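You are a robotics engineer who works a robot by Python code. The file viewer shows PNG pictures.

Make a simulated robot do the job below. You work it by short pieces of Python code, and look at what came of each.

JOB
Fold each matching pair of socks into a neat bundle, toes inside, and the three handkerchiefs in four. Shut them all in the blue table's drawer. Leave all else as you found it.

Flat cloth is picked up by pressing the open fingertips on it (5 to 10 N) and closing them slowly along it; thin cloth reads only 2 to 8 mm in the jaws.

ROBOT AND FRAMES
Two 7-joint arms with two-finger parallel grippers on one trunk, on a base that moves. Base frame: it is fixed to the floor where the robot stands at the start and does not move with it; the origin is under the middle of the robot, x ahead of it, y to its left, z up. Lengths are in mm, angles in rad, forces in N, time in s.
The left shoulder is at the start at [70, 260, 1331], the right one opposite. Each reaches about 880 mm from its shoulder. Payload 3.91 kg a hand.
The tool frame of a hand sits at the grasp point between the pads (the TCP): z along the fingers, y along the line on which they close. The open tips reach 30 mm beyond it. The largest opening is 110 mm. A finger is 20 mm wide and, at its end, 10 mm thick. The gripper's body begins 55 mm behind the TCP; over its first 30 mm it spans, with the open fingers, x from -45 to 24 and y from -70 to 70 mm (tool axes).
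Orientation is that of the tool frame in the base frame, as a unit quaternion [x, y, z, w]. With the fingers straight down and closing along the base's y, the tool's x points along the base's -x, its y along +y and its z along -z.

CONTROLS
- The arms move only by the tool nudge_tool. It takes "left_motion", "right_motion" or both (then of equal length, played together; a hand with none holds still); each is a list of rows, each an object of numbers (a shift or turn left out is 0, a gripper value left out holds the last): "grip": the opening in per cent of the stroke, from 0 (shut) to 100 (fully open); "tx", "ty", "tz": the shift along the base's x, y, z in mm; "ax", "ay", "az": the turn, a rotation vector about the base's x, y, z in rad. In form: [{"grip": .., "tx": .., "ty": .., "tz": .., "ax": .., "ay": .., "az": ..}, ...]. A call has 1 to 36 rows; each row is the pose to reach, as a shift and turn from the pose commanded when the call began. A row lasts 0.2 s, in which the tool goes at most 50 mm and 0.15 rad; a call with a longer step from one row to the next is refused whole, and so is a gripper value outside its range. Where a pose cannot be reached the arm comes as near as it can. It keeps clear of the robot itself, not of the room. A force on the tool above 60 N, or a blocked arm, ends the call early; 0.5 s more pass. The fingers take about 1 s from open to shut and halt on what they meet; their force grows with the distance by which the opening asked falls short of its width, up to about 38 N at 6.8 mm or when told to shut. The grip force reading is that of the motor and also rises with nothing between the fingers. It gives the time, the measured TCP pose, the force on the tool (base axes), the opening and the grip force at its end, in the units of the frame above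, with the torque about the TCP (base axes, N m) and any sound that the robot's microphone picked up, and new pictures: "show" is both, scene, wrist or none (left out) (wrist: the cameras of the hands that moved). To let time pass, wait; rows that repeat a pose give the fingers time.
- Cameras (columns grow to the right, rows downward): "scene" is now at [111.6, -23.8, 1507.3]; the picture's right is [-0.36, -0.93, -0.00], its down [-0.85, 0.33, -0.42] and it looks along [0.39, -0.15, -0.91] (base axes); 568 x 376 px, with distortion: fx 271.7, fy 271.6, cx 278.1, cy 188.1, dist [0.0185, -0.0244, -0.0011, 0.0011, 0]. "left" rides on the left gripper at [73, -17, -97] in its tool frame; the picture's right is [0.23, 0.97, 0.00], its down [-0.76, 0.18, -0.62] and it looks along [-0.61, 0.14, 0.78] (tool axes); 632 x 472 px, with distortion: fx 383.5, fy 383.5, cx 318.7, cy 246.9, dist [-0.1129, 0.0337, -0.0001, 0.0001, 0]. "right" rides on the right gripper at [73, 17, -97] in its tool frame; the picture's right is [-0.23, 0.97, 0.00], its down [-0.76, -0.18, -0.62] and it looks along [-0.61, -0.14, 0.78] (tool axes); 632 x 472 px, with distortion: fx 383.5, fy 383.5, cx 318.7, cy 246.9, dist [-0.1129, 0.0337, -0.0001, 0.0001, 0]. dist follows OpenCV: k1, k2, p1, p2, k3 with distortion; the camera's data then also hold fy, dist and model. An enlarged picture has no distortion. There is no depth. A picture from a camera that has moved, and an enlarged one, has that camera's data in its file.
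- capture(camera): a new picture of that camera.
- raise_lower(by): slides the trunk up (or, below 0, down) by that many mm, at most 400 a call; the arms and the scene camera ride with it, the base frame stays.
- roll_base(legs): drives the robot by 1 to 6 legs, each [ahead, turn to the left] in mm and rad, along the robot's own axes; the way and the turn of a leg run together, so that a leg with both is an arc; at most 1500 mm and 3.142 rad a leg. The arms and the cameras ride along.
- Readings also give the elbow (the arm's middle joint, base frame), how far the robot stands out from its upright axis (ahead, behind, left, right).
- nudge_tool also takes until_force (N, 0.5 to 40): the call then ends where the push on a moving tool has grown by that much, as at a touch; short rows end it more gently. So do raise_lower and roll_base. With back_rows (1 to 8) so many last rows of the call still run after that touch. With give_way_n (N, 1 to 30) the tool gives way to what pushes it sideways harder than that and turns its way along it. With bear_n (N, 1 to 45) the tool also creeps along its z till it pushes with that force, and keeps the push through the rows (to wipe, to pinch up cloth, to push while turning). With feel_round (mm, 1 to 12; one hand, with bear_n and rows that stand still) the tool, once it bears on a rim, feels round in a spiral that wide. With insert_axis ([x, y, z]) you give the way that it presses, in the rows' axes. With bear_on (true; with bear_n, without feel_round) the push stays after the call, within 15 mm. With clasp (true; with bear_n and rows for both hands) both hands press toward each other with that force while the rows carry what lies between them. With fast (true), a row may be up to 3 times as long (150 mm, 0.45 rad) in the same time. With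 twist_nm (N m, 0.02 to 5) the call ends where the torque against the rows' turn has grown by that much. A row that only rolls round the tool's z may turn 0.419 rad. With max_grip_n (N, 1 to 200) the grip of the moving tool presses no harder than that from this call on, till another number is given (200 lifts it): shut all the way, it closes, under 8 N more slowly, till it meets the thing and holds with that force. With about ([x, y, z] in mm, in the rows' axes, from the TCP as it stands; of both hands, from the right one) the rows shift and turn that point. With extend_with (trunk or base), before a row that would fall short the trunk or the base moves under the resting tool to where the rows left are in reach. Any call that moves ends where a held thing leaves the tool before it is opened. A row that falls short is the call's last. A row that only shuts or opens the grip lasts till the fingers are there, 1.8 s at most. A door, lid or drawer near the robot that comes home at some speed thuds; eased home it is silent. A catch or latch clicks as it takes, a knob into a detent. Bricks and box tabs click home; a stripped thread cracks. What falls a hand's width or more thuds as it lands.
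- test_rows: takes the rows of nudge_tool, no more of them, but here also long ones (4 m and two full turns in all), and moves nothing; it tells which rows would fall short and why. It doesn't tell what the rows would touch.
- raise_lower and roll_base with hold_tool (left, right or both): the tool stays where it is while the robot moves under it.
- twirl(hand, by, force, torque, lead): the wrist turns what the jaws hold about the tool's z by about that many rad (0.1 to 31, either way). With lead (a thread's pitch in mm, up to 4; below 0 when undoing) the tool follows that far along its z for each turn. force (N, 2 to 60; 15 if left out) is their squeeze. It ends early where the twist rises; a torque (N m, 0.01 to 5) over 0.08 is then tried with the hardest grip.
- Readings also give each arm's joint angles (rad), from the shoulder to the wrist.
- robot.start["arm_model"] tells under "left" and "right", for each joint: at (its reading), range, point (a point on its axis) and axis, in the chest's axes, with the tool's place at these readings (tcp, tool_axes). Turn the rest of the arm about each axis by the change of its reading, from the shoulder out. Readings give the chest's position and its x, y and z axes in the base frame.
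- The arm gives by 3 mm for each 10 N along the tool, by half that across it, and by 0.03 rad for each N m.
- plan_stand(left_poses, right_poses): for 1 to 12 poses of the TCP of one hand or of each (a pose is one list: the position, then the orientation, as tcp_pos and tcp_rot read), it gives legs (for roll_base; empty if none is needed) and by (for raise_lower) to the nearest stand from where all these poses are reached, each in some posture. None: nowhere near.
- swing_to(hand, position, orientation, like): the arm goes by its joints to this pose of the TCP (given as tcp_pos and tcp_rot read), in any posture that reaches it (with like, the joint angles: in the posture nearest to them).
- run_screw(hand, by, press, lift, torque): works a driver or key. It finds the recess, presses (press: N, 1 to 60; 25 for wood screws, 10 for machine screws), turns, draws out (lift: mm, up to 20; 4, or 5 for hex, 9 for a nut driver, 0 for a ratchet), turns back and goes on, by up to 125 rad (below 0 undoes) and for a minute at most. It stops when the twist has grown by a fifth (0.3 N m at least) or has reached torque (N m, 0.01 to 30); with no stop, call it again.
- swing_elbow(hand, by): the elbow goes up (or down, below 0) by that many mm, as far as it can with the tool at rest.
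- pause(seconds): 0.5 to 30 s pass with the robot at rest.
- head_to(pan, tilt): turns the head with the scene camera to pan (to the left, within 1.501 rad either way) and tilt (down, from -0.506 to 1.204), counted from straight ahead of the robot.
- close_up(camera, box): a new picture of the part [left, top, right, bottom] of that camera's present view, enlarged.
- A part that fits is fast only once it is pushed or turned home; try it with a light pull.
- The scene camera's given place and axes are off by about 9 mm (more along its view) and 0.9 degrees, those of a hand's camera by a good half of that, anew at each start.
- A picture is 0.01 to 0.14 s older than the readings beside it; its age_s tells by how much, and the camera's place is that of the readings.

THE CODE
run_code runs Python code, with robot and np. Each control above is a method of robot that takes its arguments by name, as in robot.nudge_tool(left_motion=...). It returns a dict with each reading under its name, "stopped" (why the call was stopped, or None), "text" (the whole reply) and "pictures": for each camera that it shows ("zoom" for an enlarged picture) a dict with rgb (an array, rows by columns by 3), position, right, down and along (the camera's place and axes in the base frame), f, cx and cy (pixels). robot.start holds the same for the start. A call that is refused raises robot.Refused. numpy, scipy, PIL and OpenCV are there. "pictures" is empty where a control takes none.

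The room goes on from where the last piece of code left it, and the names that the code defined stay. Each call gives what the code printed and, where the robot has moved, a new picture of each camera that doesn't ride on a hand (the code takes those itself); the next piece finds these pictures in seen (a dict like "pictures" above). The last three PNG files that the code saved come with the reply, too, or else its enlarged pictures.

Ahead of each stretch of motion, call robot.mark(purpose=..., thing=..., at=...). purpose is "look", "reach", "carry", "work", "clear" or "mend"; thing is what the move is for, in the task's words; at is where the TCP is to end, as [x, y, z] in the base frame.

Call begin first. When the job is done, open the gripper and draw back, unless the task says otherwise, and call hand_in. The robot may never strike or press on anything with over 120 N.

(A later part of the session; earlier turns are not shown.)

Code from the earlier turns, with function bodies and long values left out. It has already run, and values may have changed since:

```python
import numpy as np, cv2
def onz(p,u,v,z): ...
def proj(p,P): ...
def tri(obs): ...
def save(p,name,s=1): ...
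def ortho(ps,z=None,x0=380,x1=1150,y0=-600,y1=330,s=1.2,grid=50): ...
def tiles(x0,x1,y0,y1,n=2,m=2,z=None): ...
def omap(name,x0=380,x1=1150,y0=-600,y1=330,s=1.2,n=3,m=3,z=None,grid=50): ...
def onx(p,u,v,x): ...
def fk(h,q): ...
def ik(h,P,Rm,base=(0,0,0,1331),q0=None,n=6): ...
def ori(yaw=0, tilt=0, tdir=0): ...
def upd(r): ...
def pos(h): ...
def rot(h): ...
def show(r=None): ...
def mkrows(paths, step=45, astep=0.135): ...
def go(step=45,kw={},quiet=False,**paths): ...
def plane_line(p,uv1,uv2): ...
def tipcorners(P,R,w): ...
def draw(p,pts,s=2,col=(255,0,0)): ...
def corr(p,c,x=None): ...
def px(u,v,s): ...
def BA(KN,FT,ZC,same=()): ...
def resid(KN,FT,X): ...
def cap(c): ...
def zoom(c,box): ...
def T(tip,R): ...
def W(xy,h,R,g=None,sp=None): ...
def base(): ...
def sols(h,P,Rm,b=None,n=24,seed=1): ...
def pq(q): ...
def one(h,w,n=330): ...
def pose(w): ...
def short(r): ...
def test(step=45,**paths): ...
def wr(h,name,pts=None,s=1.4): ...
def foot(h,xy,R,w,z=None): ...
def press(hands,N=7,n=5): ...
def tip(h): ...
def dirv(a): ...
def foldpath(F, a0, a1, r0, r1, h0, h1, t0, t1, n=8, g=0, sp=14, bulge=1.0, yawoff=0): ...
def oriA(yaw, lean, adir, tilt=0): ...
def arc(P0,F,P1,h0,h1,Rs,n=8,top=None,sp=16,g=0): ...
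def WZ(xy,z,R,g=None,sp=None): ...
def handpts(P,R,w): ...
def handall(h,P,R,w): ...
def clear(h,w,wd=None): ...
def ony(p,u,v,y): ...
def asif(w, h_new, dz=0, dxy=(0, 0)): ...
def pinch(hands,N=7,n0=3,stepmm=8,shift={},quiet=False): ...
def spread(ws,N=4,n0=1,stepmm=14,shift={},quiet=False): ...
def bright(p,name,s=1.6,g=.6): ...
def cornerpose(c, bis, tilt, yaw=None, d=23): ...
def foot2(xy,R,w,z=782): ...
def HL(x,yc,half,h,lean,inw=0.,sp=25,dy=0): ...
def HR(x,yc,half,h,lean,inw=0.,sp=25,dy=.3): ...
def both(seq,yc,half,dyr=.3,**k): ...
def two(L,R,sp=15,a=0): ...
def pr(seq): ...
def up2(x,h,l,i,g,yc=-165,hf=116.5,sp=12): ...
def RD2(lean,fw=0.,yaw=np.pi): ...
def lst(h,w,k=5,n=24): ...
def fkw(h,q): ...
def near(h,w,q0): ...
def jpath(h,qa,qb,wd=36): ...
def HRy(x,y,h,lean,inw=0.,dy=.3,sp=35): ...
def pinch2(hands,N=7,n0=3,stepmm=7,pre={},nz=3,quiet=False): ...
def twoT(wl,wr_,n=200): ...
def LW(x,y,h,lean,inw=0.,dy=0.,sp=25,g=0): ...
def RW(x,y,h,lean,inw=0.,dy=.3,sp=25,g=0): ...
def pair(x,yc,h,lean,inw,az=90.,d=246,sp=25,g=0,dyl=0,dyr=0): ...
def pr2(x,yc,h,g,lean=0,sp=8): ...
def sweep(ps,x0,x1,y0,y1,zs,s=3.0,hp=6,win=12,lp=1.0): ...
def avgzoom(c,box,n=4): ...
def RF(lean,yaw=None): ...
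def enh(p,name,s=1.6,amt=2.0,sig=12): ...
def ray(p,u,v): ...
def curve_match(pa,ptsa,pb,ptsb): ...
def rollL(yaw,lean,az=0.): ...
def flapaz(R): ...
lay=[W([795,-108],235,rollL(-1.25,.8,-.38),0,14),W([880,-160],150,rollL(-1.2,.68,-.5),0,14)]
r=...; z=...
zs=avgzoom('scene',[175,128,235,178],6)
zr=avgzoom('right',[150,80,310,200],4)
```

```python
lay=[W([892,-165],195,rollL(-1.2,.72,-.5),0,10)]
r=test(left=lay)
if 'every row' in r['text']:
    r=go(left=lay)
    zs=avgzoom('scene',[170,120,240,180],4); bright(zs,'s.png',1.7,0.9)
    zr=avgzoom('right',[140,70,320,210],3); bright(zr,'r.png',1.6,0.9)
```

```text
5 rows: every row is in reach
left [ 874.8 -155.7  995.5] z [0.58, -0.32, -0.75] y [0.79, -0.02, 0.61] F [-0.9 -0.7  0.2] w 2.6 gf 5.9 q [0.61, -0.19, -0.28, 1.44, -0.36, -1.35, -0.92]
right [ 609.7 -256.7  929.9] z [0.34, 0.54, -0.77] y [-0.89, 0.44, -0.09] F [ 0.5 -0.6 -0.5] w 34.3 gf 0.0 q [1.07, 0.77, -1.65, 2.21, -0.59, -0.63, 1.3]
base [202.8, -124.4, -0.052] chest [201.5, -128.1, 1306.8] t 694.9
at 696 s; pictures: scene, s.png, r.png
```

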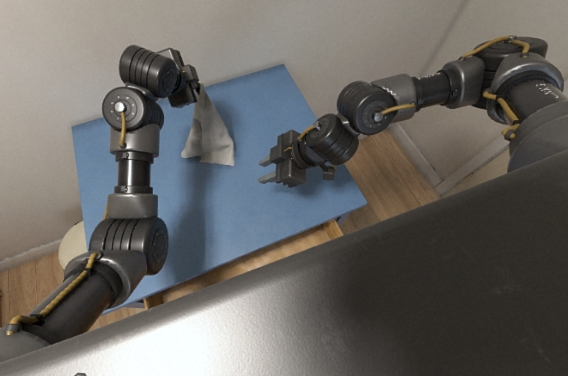

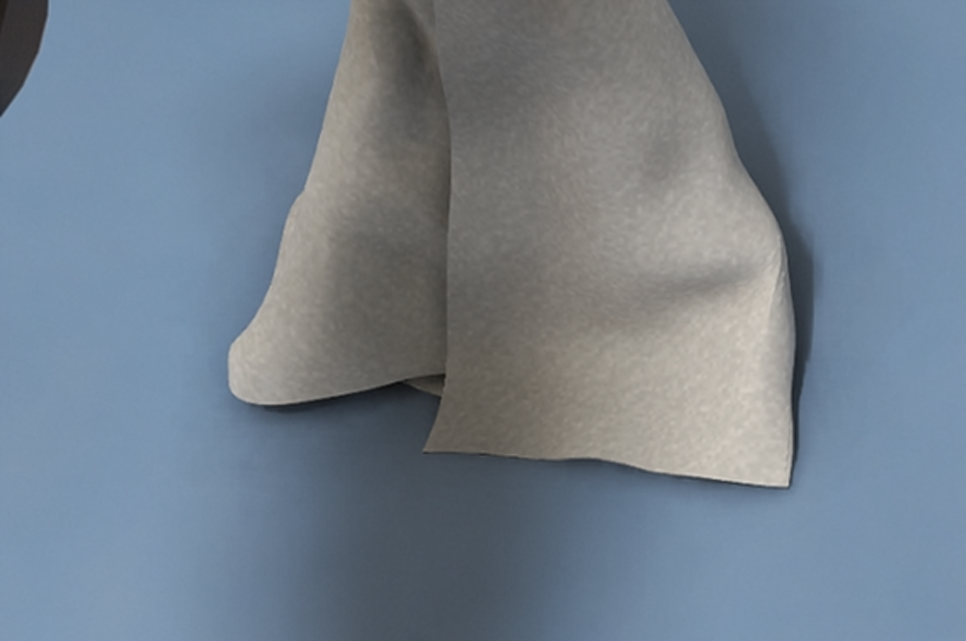

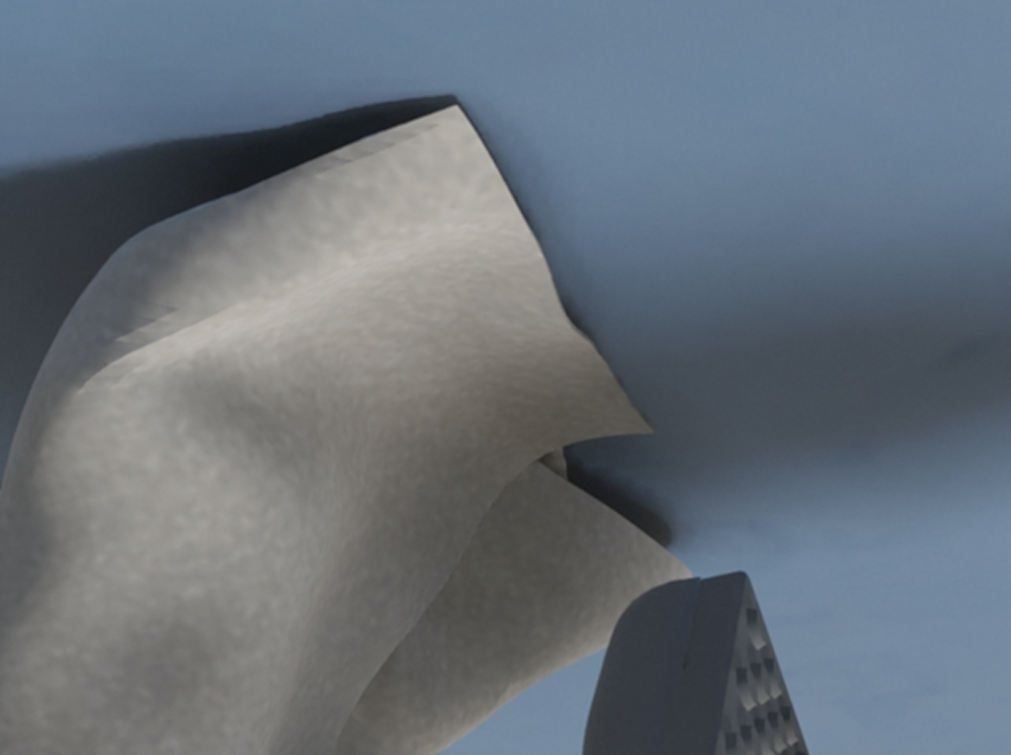

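```python
w1=tri([(zs,*px(423,452,1.7)),(zr,*px(654,433,1.6))]);print('W1',w1)
e=tri([(zs,*px(789,487,1.7)),(zr,*px(457,104,1.6))]);print('fold',e)
curve_match(zs,[px(*u,1.7) for u in [(433,425),(443,395),(447,340),(448,260),(452,160)]],zr,[px(*u,1.6) for u in [(654,433),(605,436),(565,445),(530,465),(490,510),(450,575),(400,645),(350,715)]])
print('under',onz(zs,*px(405,383,1.7),781).round(),onz(zs,*px(440,397,1.7),781).round(), onz(zr,*px(568,478,1.6),781).round())
save(ortho([zs],781,720,880,-210,-30,4.5,25),'o.png')
```

```text
W1 (array([ 789.88, -103.25,  781.27]), [1.2, 1.2])
fold (array([ 737.48, -193.93,  782.85]), [0.9, 0.9])
[254. 250.] [ 795. -108.  782.] [0.0, 0.0] 19
[260. 232.] [ 803. -113.  783.] [0.0, 0.0] 52
[263. 200.] [ 814. -120.  792.] [0.0, 0.0] 102
[263. 153.] [ 824. -129.  813.] [0.1, 0.1] 151
[266.  94.] [ 837. -139.  836.] [0.9, 0.9] 199
under [ 813. -105.  781.] [ 804. -112.  781.] [ 818. -100.  781.]
at 696 s; pictures: o.png
```

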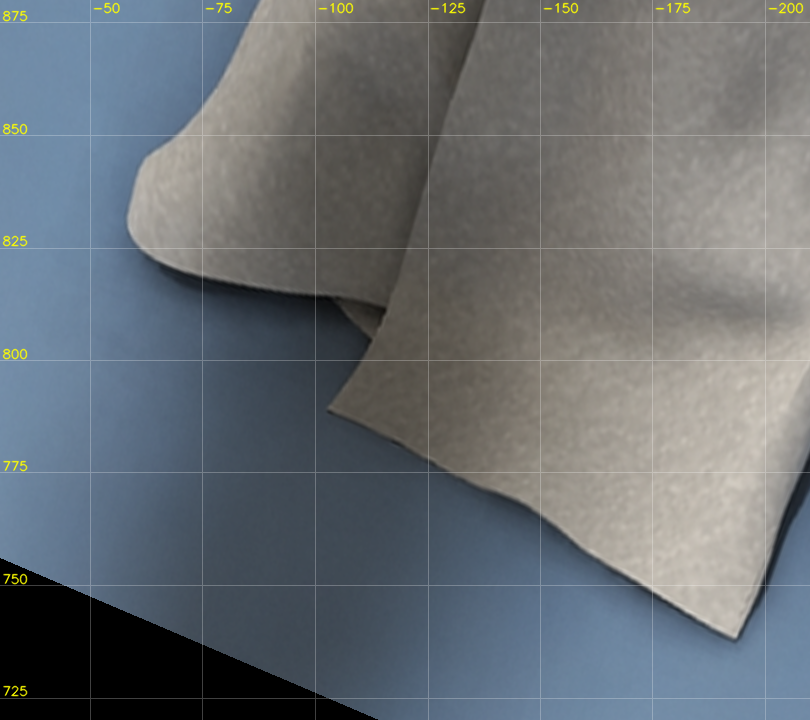

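```python
lay=[W([900,-110],190,rollL(-1.2,.7,-.42),0,14),W([890,-50],188,rollL(-1.25,.68,-.32),0,14)]
r=test(left=lay)
if 'every row' in r['text']:
    r=go(left=lay)
    zs=avgzoom('scene',[160,115,240,180],4); bright(zs,'s.png',1.7,0.9)
    zr=avgzoom('right',[170,70,350,210],3); bright(zr,'r.png',1.6,0.9)
```

```text
9 rows: every row is in reach
left [871.6 -44.3 987.8] z [0.6, -0.2, -0.78] y [0.8, 0.06, 0.6] F [-0.7 -0.8  0.4] w 2.6 gf 6.2 q [0.53, -0.11, -0.11, 1.61, -0.44, -1.46, -0.95]
right [ 609.8 -256.6  929.8] z [0.34, 0.54, -0.77] y [-0.89, 0.44, -0.09] F [ 1.1 -0.3 -0.2] w 34.3 gf 0.0 q [1.07, 0.77, -1.65, 2.21, -0.59, -0.63, 1.3]
base [202.8, -124.4, -0.052] chest [201.7, -128.0, 1306.8] t 698.0
at 698 s; pictures: scene, s.png, r.png
```

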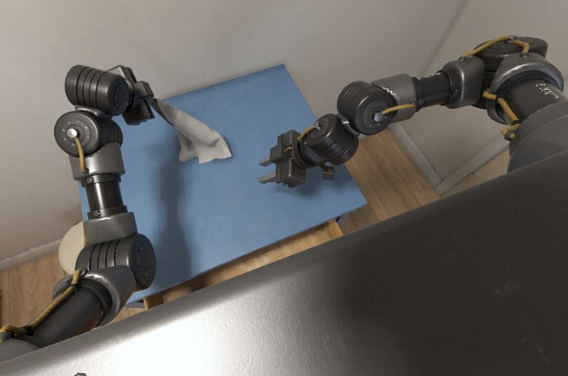

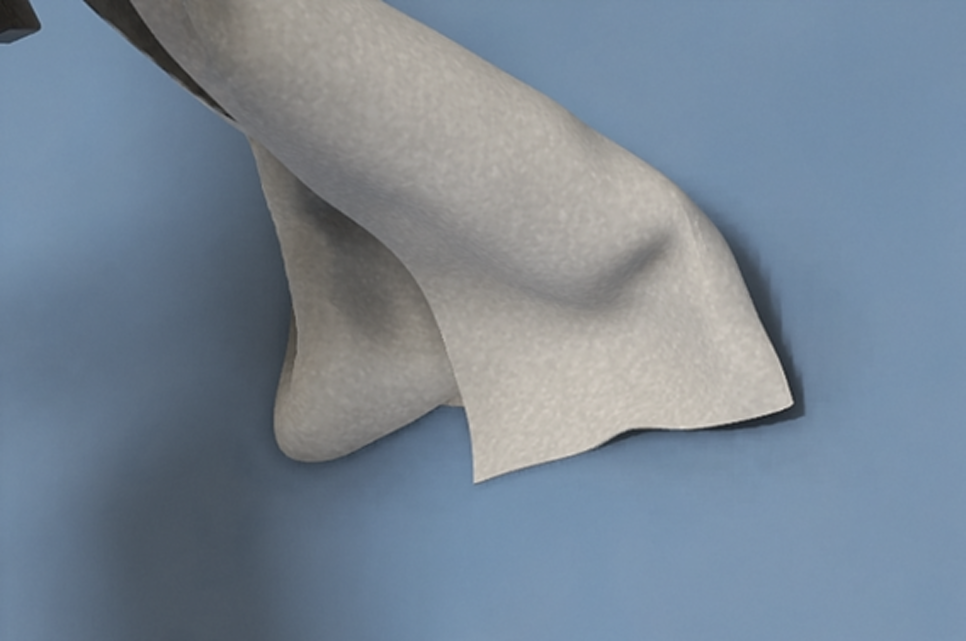

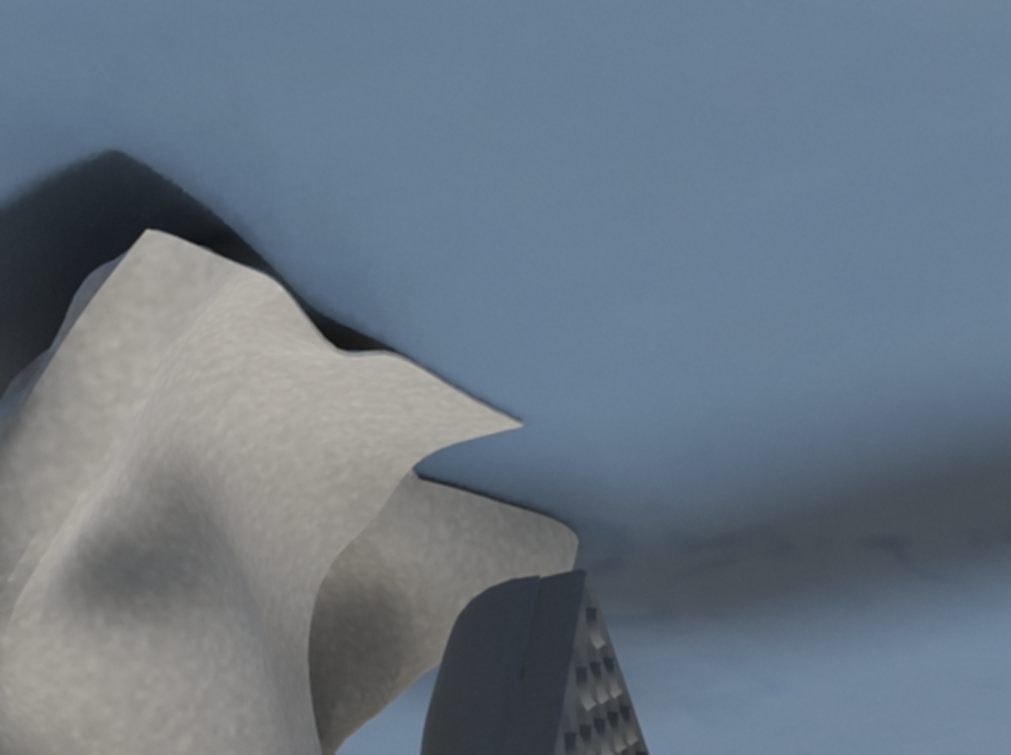

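```python
w1=tri([(zs,*px(474,484,1.7)),(zr,*px(523,425,1.6))]);print('W1',w1)
e=tri([(zs,*px(793,404,1.7)),(zr,*px(147,229,1.6))]);print('fold',e)
save(ortho([zs],781,720,880,-210,-30,4.5,25),'o.png')
```

```text
W1 (array([ 784.4 , -100.81,  780.99]), [1.2, 1.2])
fold (array([ 764.56, -198.27,  793.71]), [0.7, 0.7])
at 698 s; pictures: o.png
```

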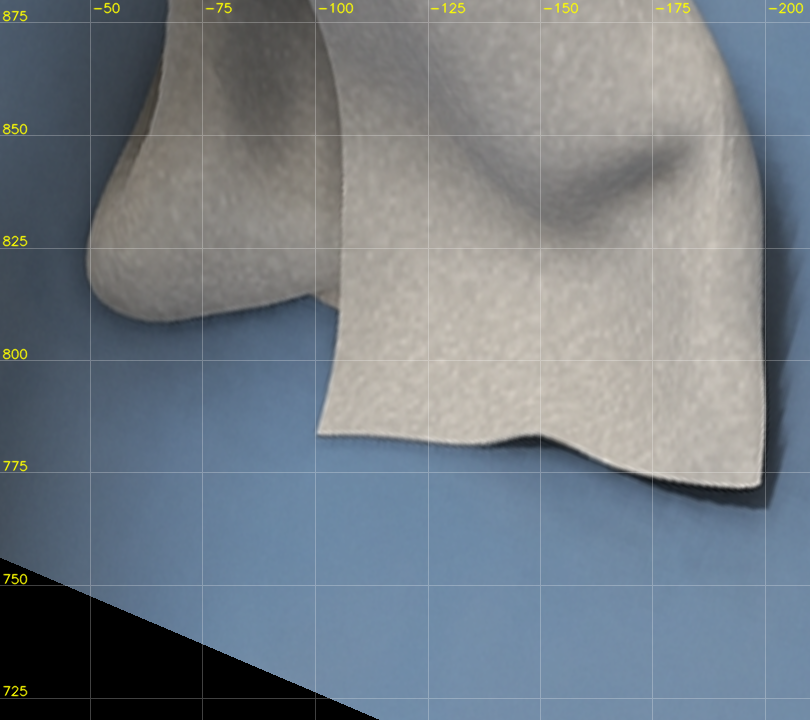

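```python
for yw,t in [(0.05,.3),(0.05,.4),(0.15,.3),(0.15,.2)]:
    Rp=[W([680,-195],95,ori(.65,.5,.65),32,25),W([765,-135],40,ori(yw+.1,t+.05,yw+.1),32,20),W([797,-127],8,ori(yw,t,yw),32,12)]
    print(yw,t,end=' ');r=test(right=Rp)
```

```text
0.05 0.3 15 rows: every row is in reach
0.05 0.4 14 rows: every row is in reach
0.15 0.3 15 rows: every row is in reach
0.15 0.2 15 rows: every row is in reach
at 698 s; pictures: scene
```

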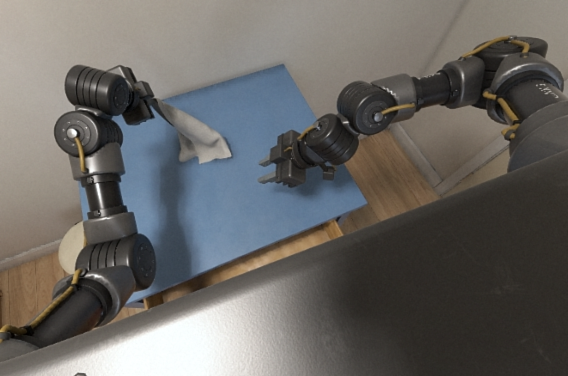

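```python
RRw=ori(.04,.26,.04)
Rp=[W([680,-195],95,ori(.65,.5,.65),34,25),W([760,-140],48,ori(.14,.32,.14),34,20),W([792,-132],20,RRw,34,14)]
r=test(right=Rp)
if 'every row' in r['text']:
    robot.mark(purpose='reach',thing='white handkerchief (second corner)',at=[791,-132,812])
    r=go(right=Rp)
    prr=cap('right')
    pts=foot2([798.5,-132],RRw,34+10,781)
    save(draw(prr,pts,1.4),'r.png')
    print(tip('right'))
```

```text
14 rows: every row is in reach
left [872.  -43.5 987.8] z [0.6, -0.2, -0.78] y [0.8, 0.06, 0.6] F [-0.7 -0.6  0.3] w 2.6 gf 5.8 q [0.53, -0.11, -0.1, 1.61, -0.44, -1.46, -0.95]
right [ 784.3 -131.8  825.9] z [0.26, 0.01, -0.97] y [-0.04, 1.0, -0.0] F [ 0.8 -0.4 -0.4] w 34.3 gf 0.1 q [1.15, -0.13, -1.61, 0.87, -1.11, -0.52, 2.35]
base [202.8, -124.4, -0.052] chest [201.5, -127.7, 1305.5] t 701.5
[ 792.09 -131.58  796.93]
at 701 s; pictures: scene, r.png
```

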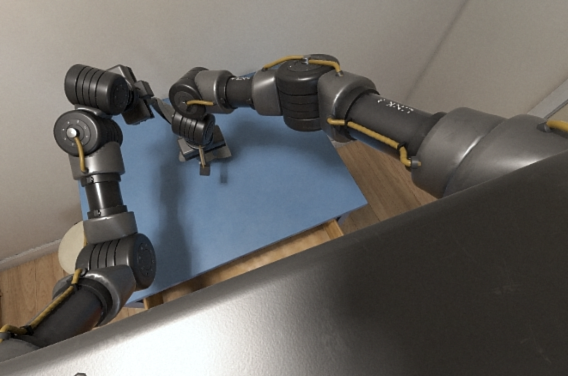

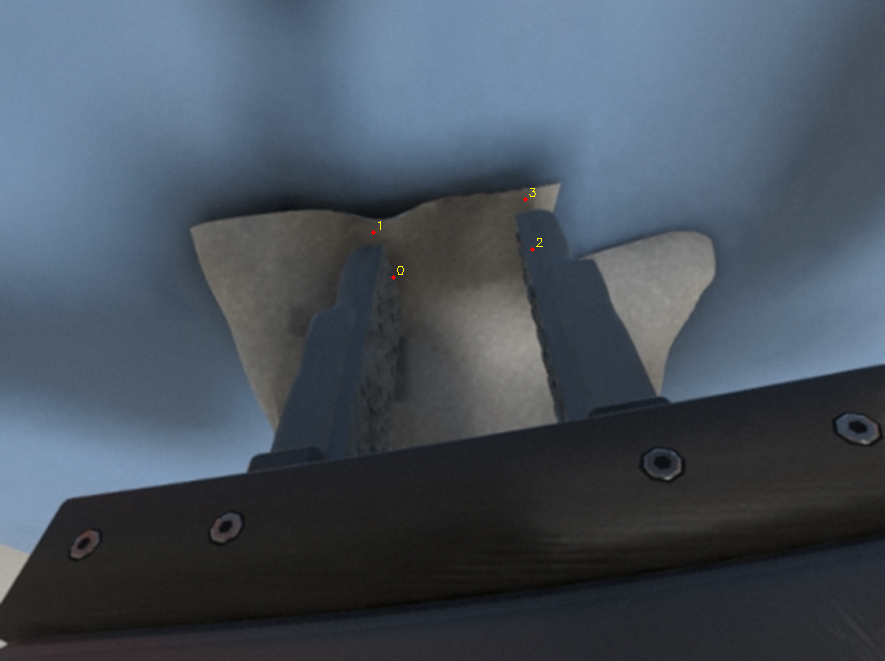

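```python
r=go(right=[W([799,-130],8,RRw,34,8)],quiet=True)
r=pinch2(['right'],8,n0=4,stepmm=6)
prr=cap('right');bright(prr,'r.png',1.4,.8)
```

```text
left [871.2 -43.6 988.5] z [0.6, -0.2, -0.78] y [0.8, 0.06, 0.6] F [-0.7 -0.8  0.6] w 2.6 gf 5.6 q [0.53, -0.11, -0.1, 1.61, -0.44, -1.46, -0.95]
right [ 792.7 -130.2  813.3] z [0.26, 0.01, -0.97] y [-0.04, 1.0, 0.0] F [0.7 0.  8.9] w 2.2 gf 6.2 q [1.13, -0.16, -1.62, 0.76, -1.05, -0.49, 2.28]
base [202.8, -124.4, -0.052] chest [200.5, -127.7, 1305.5] t 710.5
right tip [ 800.49 -129.88  784.33] w 2.2 gf 6.2
at 711 s; pictures: scene, r.png
```

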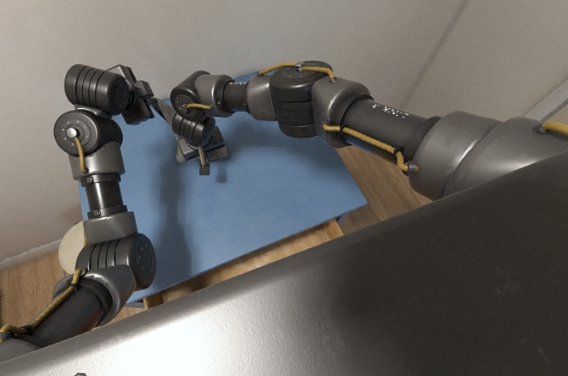

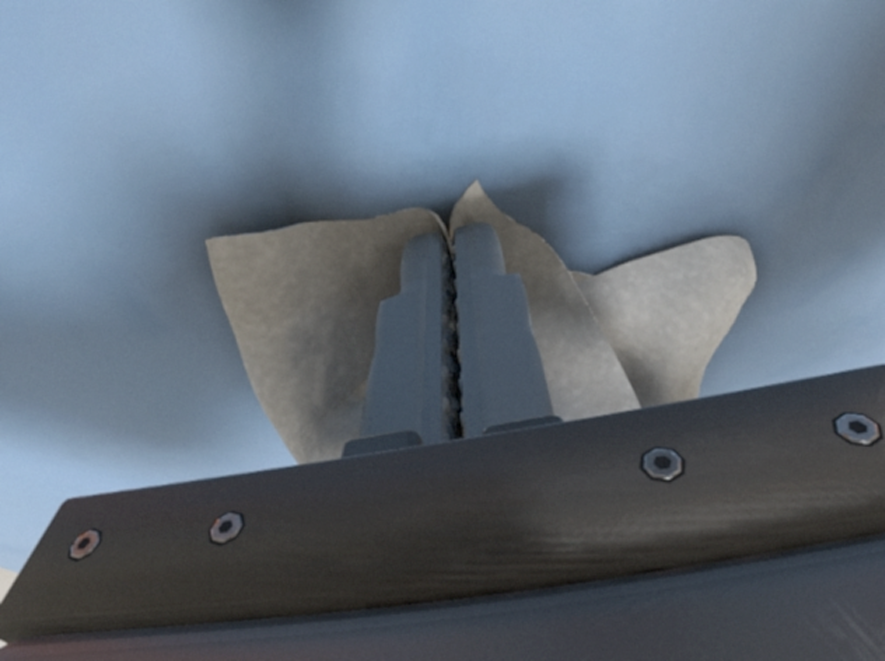

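```python
robot.mark(purpose='work',thing='white handkerchief (lift by two corners to open it)',at=[680,-250,1065])
r=upd(robot.raise_lower(by=25));show(r)
if not r['stopped']:
    Lp=[W([850,-25],228,rollL(-1.35,.72,-.22),0,18),W([780,-15],255,rollL(-1.5,.8,-.1),0,18),pair(715,-125,275,.85,.05,90,d=215,sp=18)[0]]
    Rp=[W([775,-150],100,oriA(.6,.4,0,.1),0,18),W([740,-195],195,oriA(1.15,.62,0,.08),0,18),pair(715,-125,275,.85,.05,90,d=215,sp=18)[1]]
    r=test(left=Lp,right=Rp)
    print([np.linalg.norm(a[0]-b[0]).round() for a,b in zip(Lp,Rp)])
    if 'every row' in r['text']:
        r=go(left=Lp,right=Rp)
        prr=cap('right');bright(prr,'r.png',1.4,1.0)
        pl=cap('left');bright(pl,'l.png',1.4,1.0)
        z=zoom('scene',[110,80,330,240]); bright(z,'s.png',1.4,1.0)
```

```text
left [ 872.3  -43.9 1011.8] z [0.6, -0.2, -0.78] y [0.8, 0.06, 0.6] F [-0.7 -0.8  0.4] w 2.6 gf 5.8 q [0.52, -0.11, -0.11, 1.61, -0.41, -1.46, -0.97]
right [ 793.  -130.8  834.1] z [0.26, 0.01, -0.97] y [-0.04, 1.0, 0.0] F [ 0.4 -0.7 -0.5] w 2.0 gf 5.9 q [1.12, -0.16, -1.62, 0.75, -1.04, -0.49, 2.27]
base [202.8, -124.4, -0.052] chest [202.6, -127.9, 1331.1] t 711.6
17 rows: every row is in reach
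[np.float64(193.0), np.float64(196.0), np.float64(218.0)]
left [ 692.8  -15.6 1072.7] z [0.75, -0.05, -0.66] y [0.66, 0.01, 0.75] F [-0.5 -0.5  0. ] w 2.6 gf 5.7 q [0.29, 0.14, -0.46, 2.36, -0.48, -1.83, -0.6]
right [ 692.6 -234.1 1072.5] z [0.75, 0.05, -0.66] y [-0.66, 0.0, -0.75] F [ 0.6 -0.8 -0.4] w 2.0 gf 6.1 q [1.92, -0.15, -2.32, 2.26, -1.33, -0.87, 2.45]
base [202.8, -124.4, -0.052] chest [202.2, -127.7, 1330.8] t 715.6
at 717 s; pictures: scene, r.png, l.png, s.png
```

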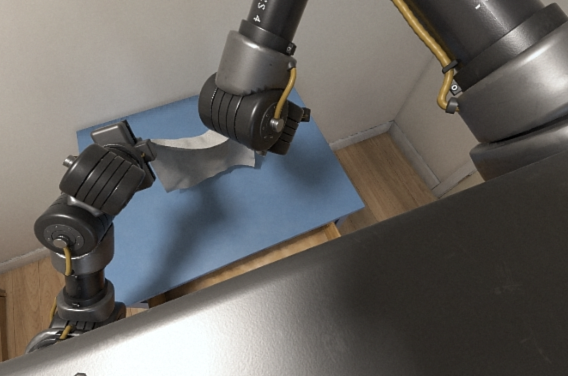

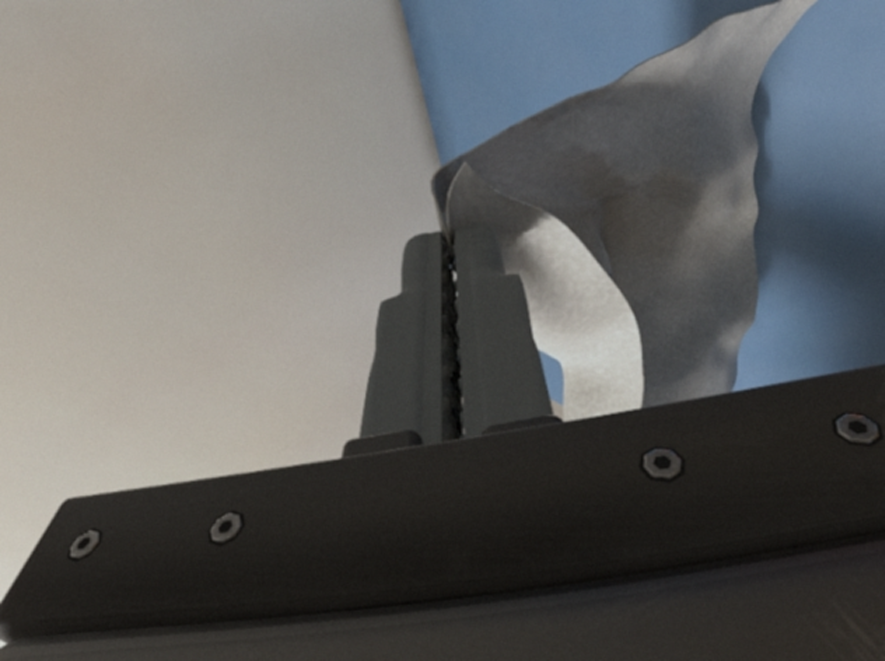

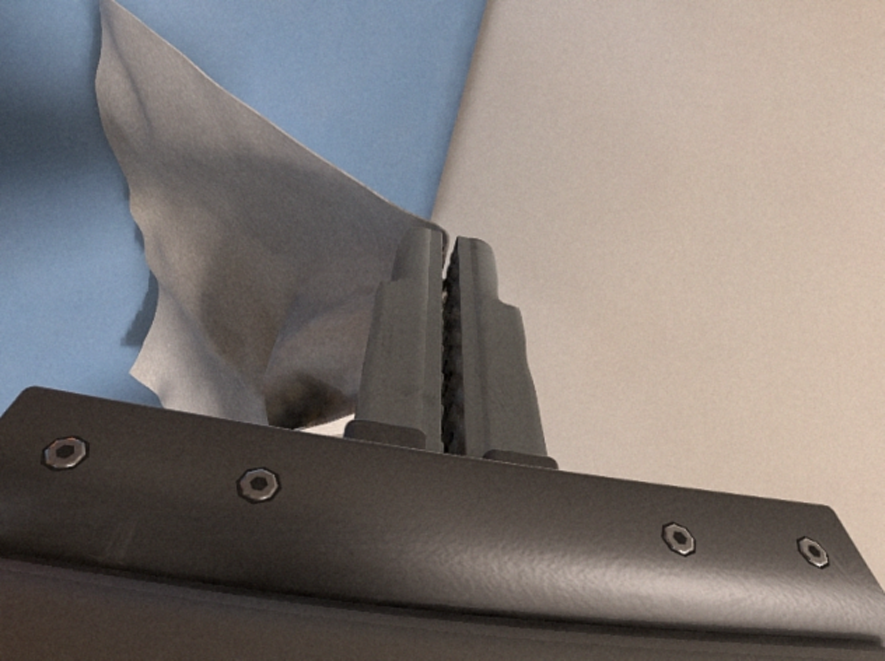

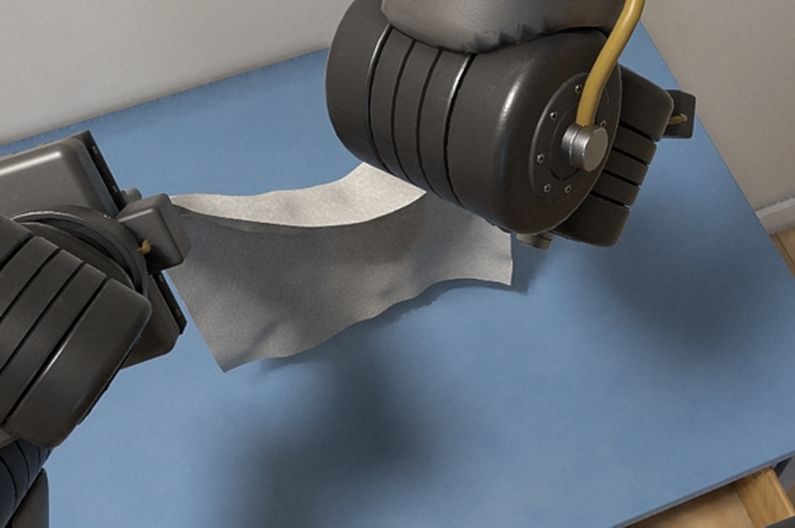

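```python
print('BR',tri([(z,*px(511,285,1.4)),(pl,*px(130,373,1.4))]))
print('BL',tri([(z,*px(224,373,1.4)),(pl,*px(103,-6,1.4))]))
print('hem mid');curve_match(z,[px(*u,1.4) for u in [(330,227),(380,217),(420,197)]],prr,[px(*u,1.4) for u in [(465,162),(490,190),(560,220),(610,270),(638,325),(643,405)]])
print(tip('left'),tip('right'))
zs=avgzoom('scene',[135,115,270,205],3); bright(zs,'s.png',1.7,0.9)
```

```text
BR (array([ 700.82, -246.45,  824.15]), [1.1, 1.1])
BL (array([710.93,   0.63, 839.53]), [4.8, 4.8])
hem mid
[236. 162.] [ 736. -122.  938.] [0.0, 0.0] 153
[271. 155.] [ 706. -159.  976.] [2.8, 2.8] 159
[300. 141.] [ 688. -189. 1005.] [1.8, 1.8] 159
[ 715.32  -17.05 1052.93] [ 715.14 -232.65 1052.76]
at 717 s; pictures: s.png
```

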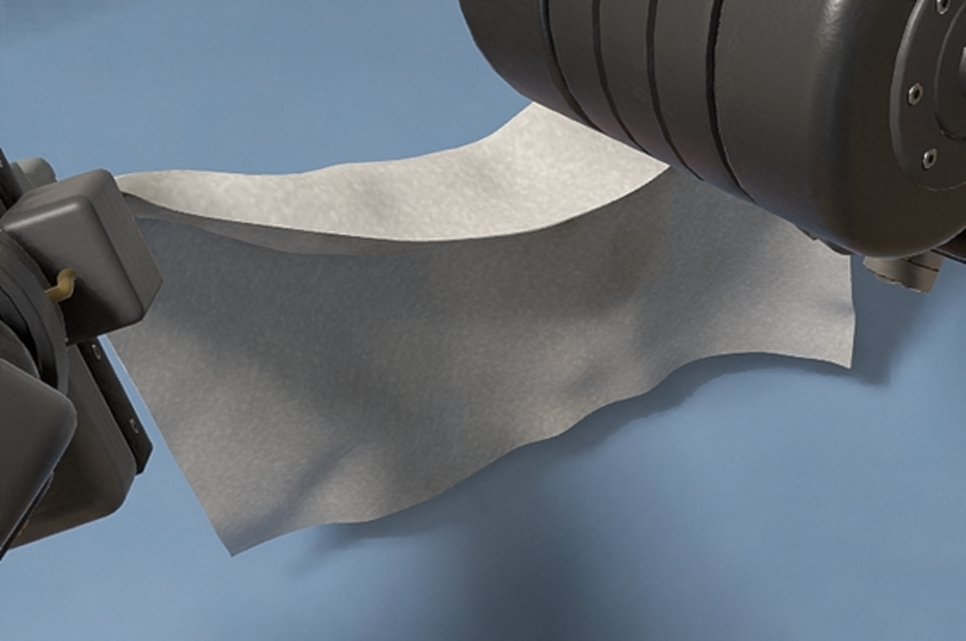

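```python
yc=-130
seq=[pair(665,yc,250,.85,.05,90,d=236,sp=20),pair(690,yc,218,.8,.05,90,d=238,sp=14),pair(740,yc,165,.7,.05,90,d=238,sp=16),pair(795,yc,112,.6,.05,90,d=238,sp=16)]
r=test(**pr(seq))
if 'every row' in r['text']:
    robot.mark(purpose='work',thing='white handkerchief (first fold)',at=[690,yc,815])
    r=go(**pr(seq))
    prr=cap('right');bright(prr,'r.png',1.4,1.0)
    pl=cap('left');bright(pl,'l.png',1.4,1.0)
    z=zoom('scene',[130,100,310,230]); bright(z,'s.png',1.4,1.0)
```

```text
16 rows: right hand would fall short: row 3 (row 3: joint 2, 3, 5 at its end; short by 5.0 mm and 0.0 rad; another posture of the arm reaches the last pose; )
at 717 s; pictures: scene
```

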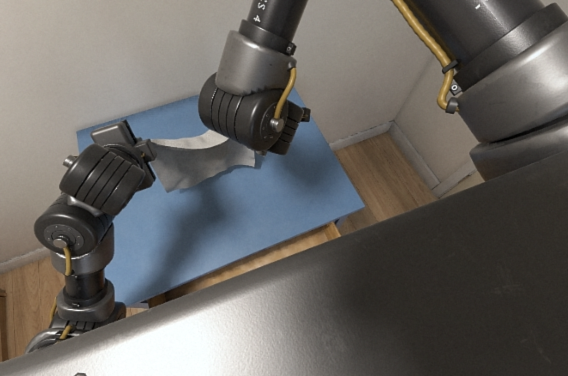

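```python
yc=-135
seq=[pair(680,yc,250,.8,.05,90,d=236,sp=20),pair(702,yc,218,.75,.05,90,d=238,sp=14),pair(750,yc,165,.68,.05,90,d=238,sp=16),pair(805,yc,112,.6,.05,90,d=238,sp=16)]
r=test(**pr(seq))
if 'every row' in r['text']:
    robot.mark(purpose='work',thing='white handkerchief (first fold)',at=[700,yc,815])
    r=go(**pr(seq))
    prr=cap('right');bright(prr,'r.png',1.4,1.0)
    pl=cap('left');bright(pl,'l.png',1.4,1.0)
    z=zoom('scene',[130,100,310,230]); bright(z,'s.png',1.4,1.0)
```

```text
16 rows: every row is in reach
left [786.8 -15.  914.1] z [0.57, -0.05, -0.82] y [0.82, 0.0, 0.57] F [-0.6 -0.7  0.4] w 2.6 gf 5.7 q [0.37, 0.18, -0.47, 1.73, -0.49, -1.41, -0.54]
right [ 787.7 -254.9  913.5] z [0.56, 0.05, -0.83] y [-0.83, -0.0, -0.56] F [ 0.6 -0.6 -0.1] w 2.0 gf 6.4 q [1.47, 0.22, -2.15, 1.62, -0.74, -0.68, 1.22]
base [202.8, -124.4, -0.052] chest [201.2, -127.9, 1331.1] t 720.5
at 721 s; pictures: scene, r.png, l.png, s.png
```

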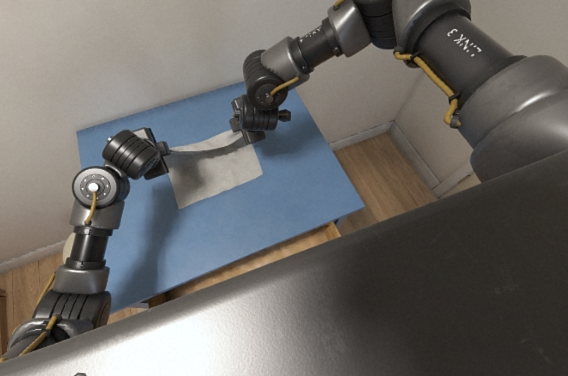

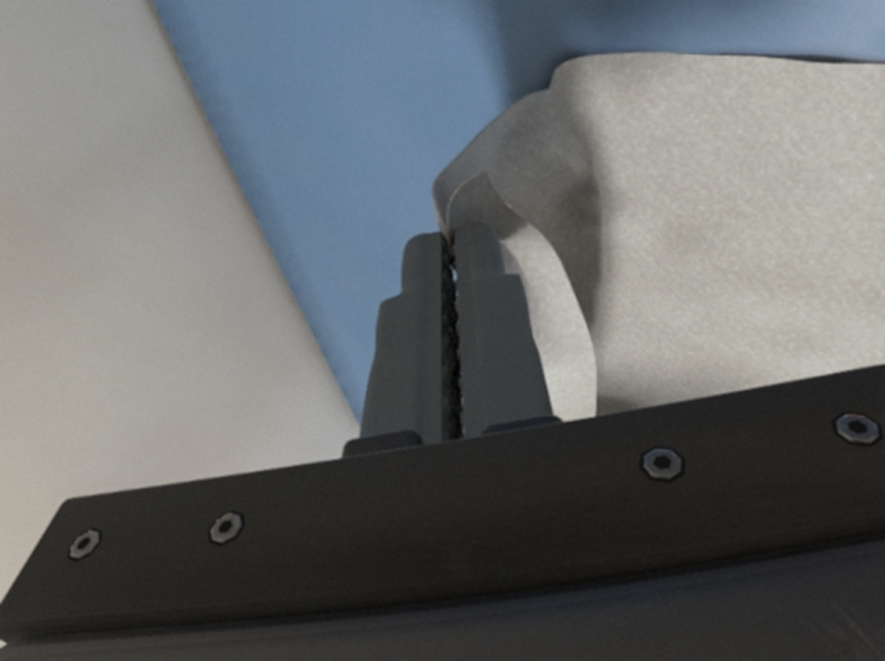

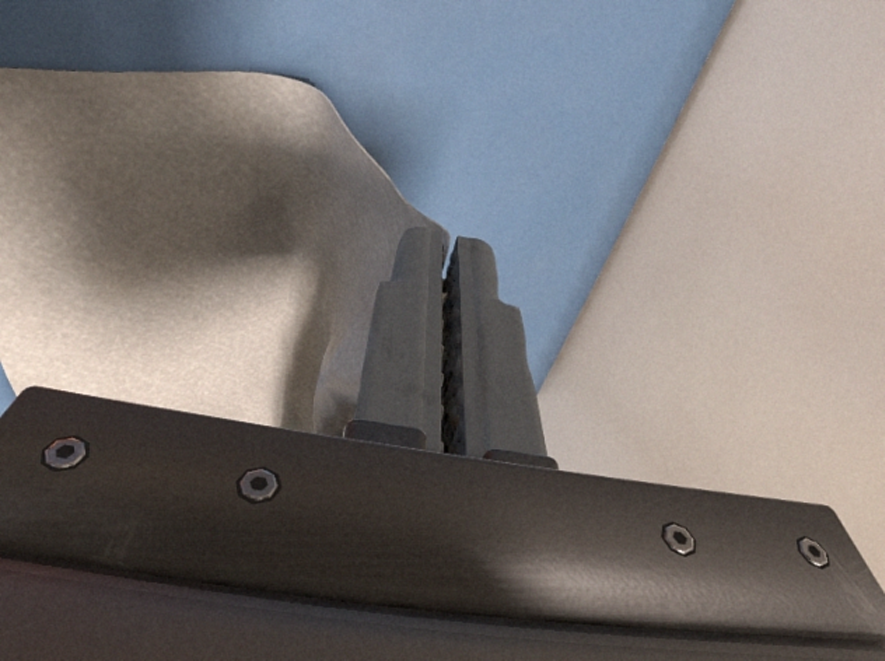

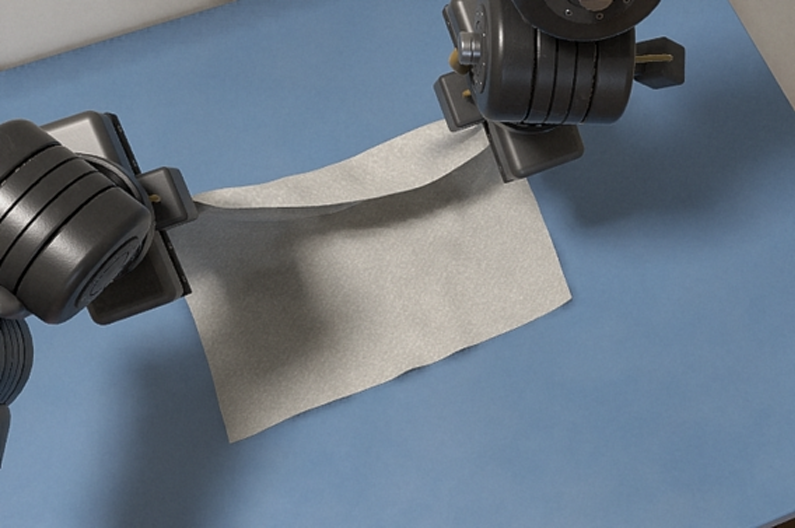

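```python
print('BL',onz(z,*px(229,443,1.4),781).round(1),'BR',onz(z,*px(572,300,1.4),783).round(1))
print('left edge',[onz(pl,*px(*u,1.4),781).round(1) for u in [(5,68),(250,72),(312,85)]])
print('right edge',[onz(prr,*px(*u,1.4),781).round(1) for u in [(880,62),(620,53),(560,68)]])
zs=avgzoom('scene',[160,120,280,215],3); bright(zs,'s.png',1.7,0.9)
save(ortho([zs],781,640,900,-300,30,2.8,25),'o.png')
print(tip('left'),tip('right'))
```

```text
BL [678.1  -2.3 781. ] BR [ 688.1 -267.1  783. ]
left edge [array([713. ,  -1.7, 781. ]), array([786.8,  -2. , 781. ]), array([811.2,  -6.4, 781. ])]
right edge [array([ 717. , -269.9,  781. ]), array([ 796.2, -274.9,  781. ]), array([ 820.1, -270.4,  781. ])]
[803.8  -16.58 889.43] [ 804.55 -253.36  888.73]
at 721 s; pictures: s.png, o.png
```

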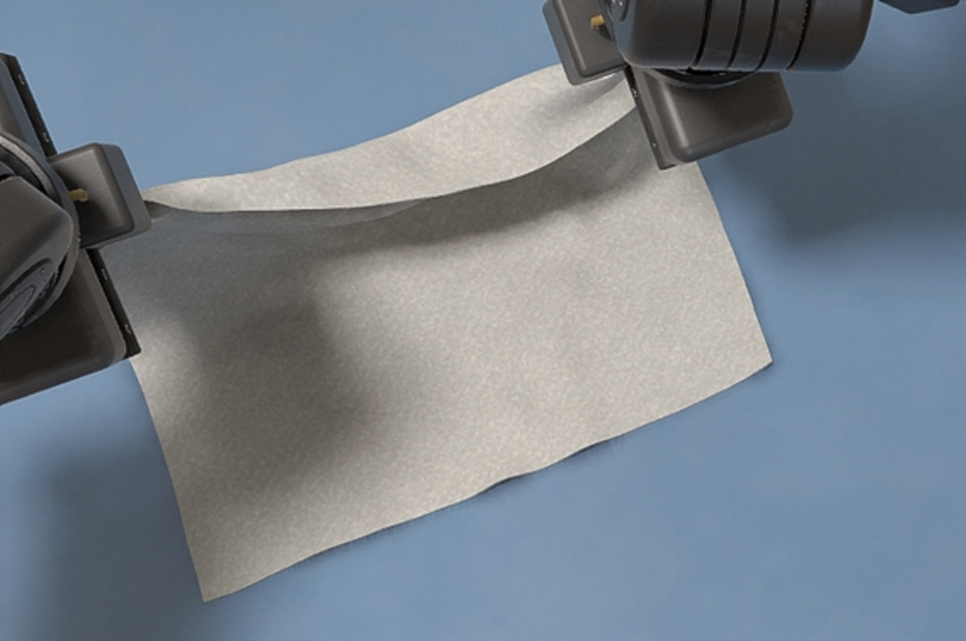

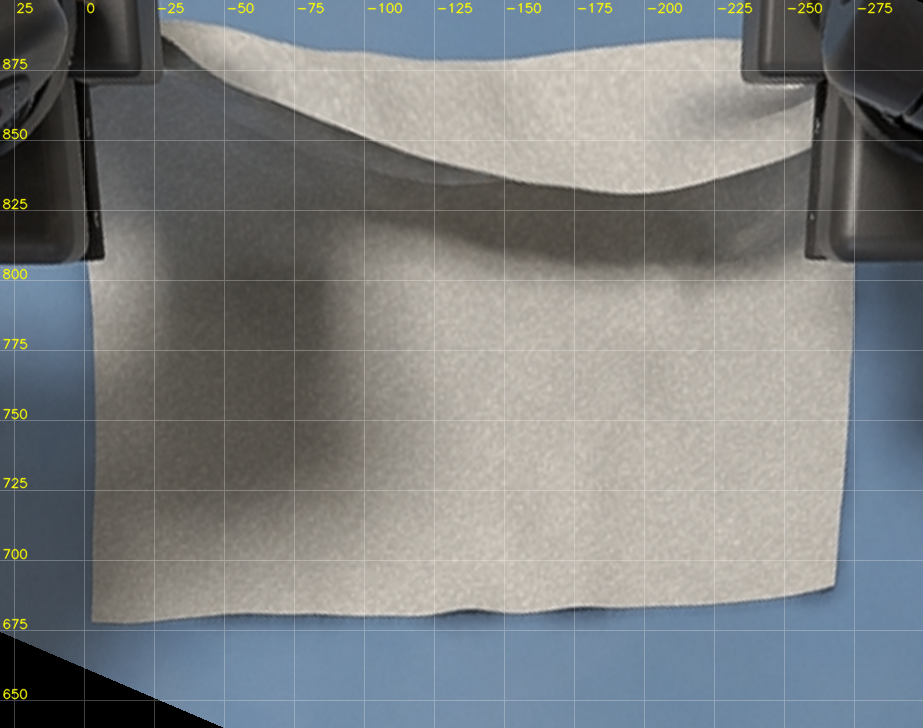

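```python
yc=-132
seq=[pair(806,yc,98,.65,.05,90,d=244,sp=10),pair(785,yc,84,.7,.05,90,d=247,sp=10),pair(762,yc,66,.72,.05,90,d=247,sp=10)]
r=test(**pr(seq))
if 'every row' in r['text']:
    r=go(**pr(seq))
    prr=cap('right');bright(prr,'r.png',1.4,1.0)
    pl=cap('left');bright(pl,'l.png',1.4,1.0)
    zs=avgzoom('scene',[160,120,280,215],2); bright(zs,'s.png',1.7,0.9)
```

```text
8 rows: every row is in reach
left [743.3  -7.2 865.7] z [0.66, -0.05, -0.75] y [0.75, -0.0, 0.66] F [-0.5 -0.8  0.5] w 2.6 gf 5.6 q [0.48, 0.48, -1.1, 1.79, 0.03, -1.24, -0.4]
right [ 741.8 -257.2  865.9] z [0.66, 0.05, -0.75] y [-0.75, 0.0, -0.66] F [ 0.6 -0.6 -0.2] w 2.0 gf 6.3 q [1.32, 0.26, -2.2, 1.7, -0.56, -0.99, 1.12]
base [202.8, -124.4, -0.052] chest [201.5, -127.9, 1331.0] t 722.7
at 723 s; pictures: scene, r.png, l.png, s.png
```

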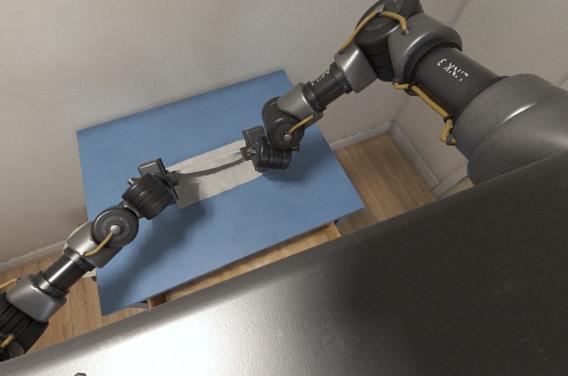

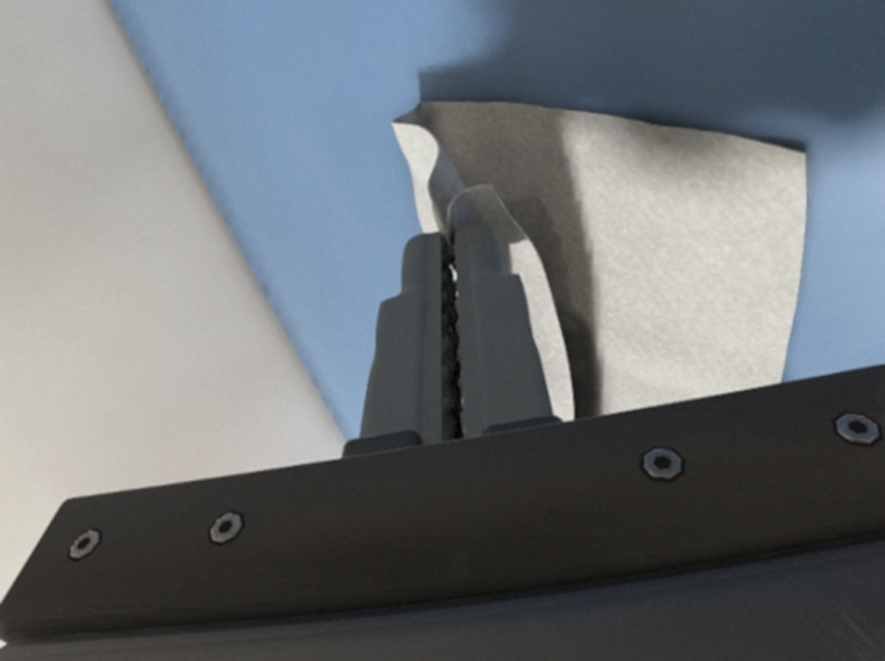

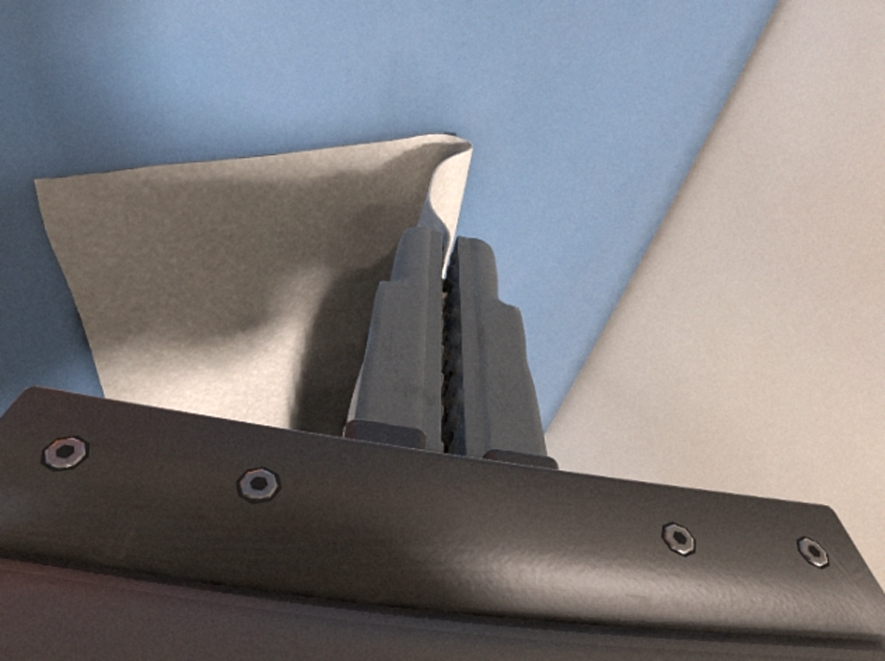

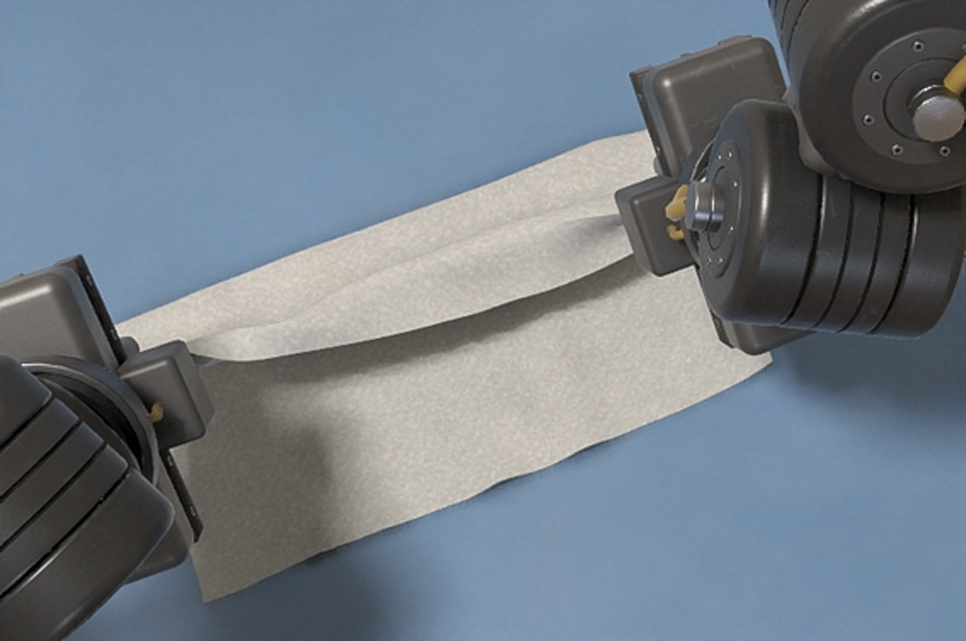

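```python
curve_match(zs,[px(*u,1.7) for u in [(260,361),(350,346),(440,325),(520,301),(590,274),(630,254)]],prr,[px(*u,1.4) for u in [(494,186),(510,213),(530,240),(545,275),(560,320),(571,375),(575,420),(574,470)]])
print('fold L',[onz(pl,*px(*u,1.4),zz_).round() for u,zz_ in [((450,133),783),((472,146),797)]])
print('fold R',[onz(prr,*px(*u,1.4),zz_).round() for u,zz_ in [((422,102),783),((392,122),797)]])
print('fold scene',[onz(zs,*px(*u,1.7),792).round() for u in [(150,311),(380,222),(600,140)]])
print('BL',onz(pl,*px(35,179,1.4),781).round(1),'BR',onz(prr,*px(806,152,1.4),783).round(1))
print(tip('left'),tip('right'))
```

```text
[153. 212.] [861. -39. 659.] [0.1, 0.1] 122
[206. 203.] [784. -93. 765.] [0.1, 0.1] 170
[259. 191.] [ 763. -136.  793.] [1.6, 1.6] 170
[306. 177.] [ 747. -172.  815.] [1.8, 1.8] 167
[347. 161.] [ 733. -203.  837.] [0.7, 0.7] 167
[370. 149.] [ 739. -223.  830.] [0.0, 0.0] 129
fold L [array([816.,   0., 783.]), array([814.,   1., 797.])]
fold R [array([ 822., -275.,  783.]), array([ 825., -273.,  797.])]
fold scene [array([819., -18., 792.]), array([ 824., -127.,  792.]), array([ 828., -235.,  792.])]
BL [681.2  -1.  781. ] BR [ 693.8 -267.6  783. ]
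[763.02  -8.64 843.13] [ 761.56 -255.61  843.38]
at 723 s; pictures: none, as the robot has not moved
```

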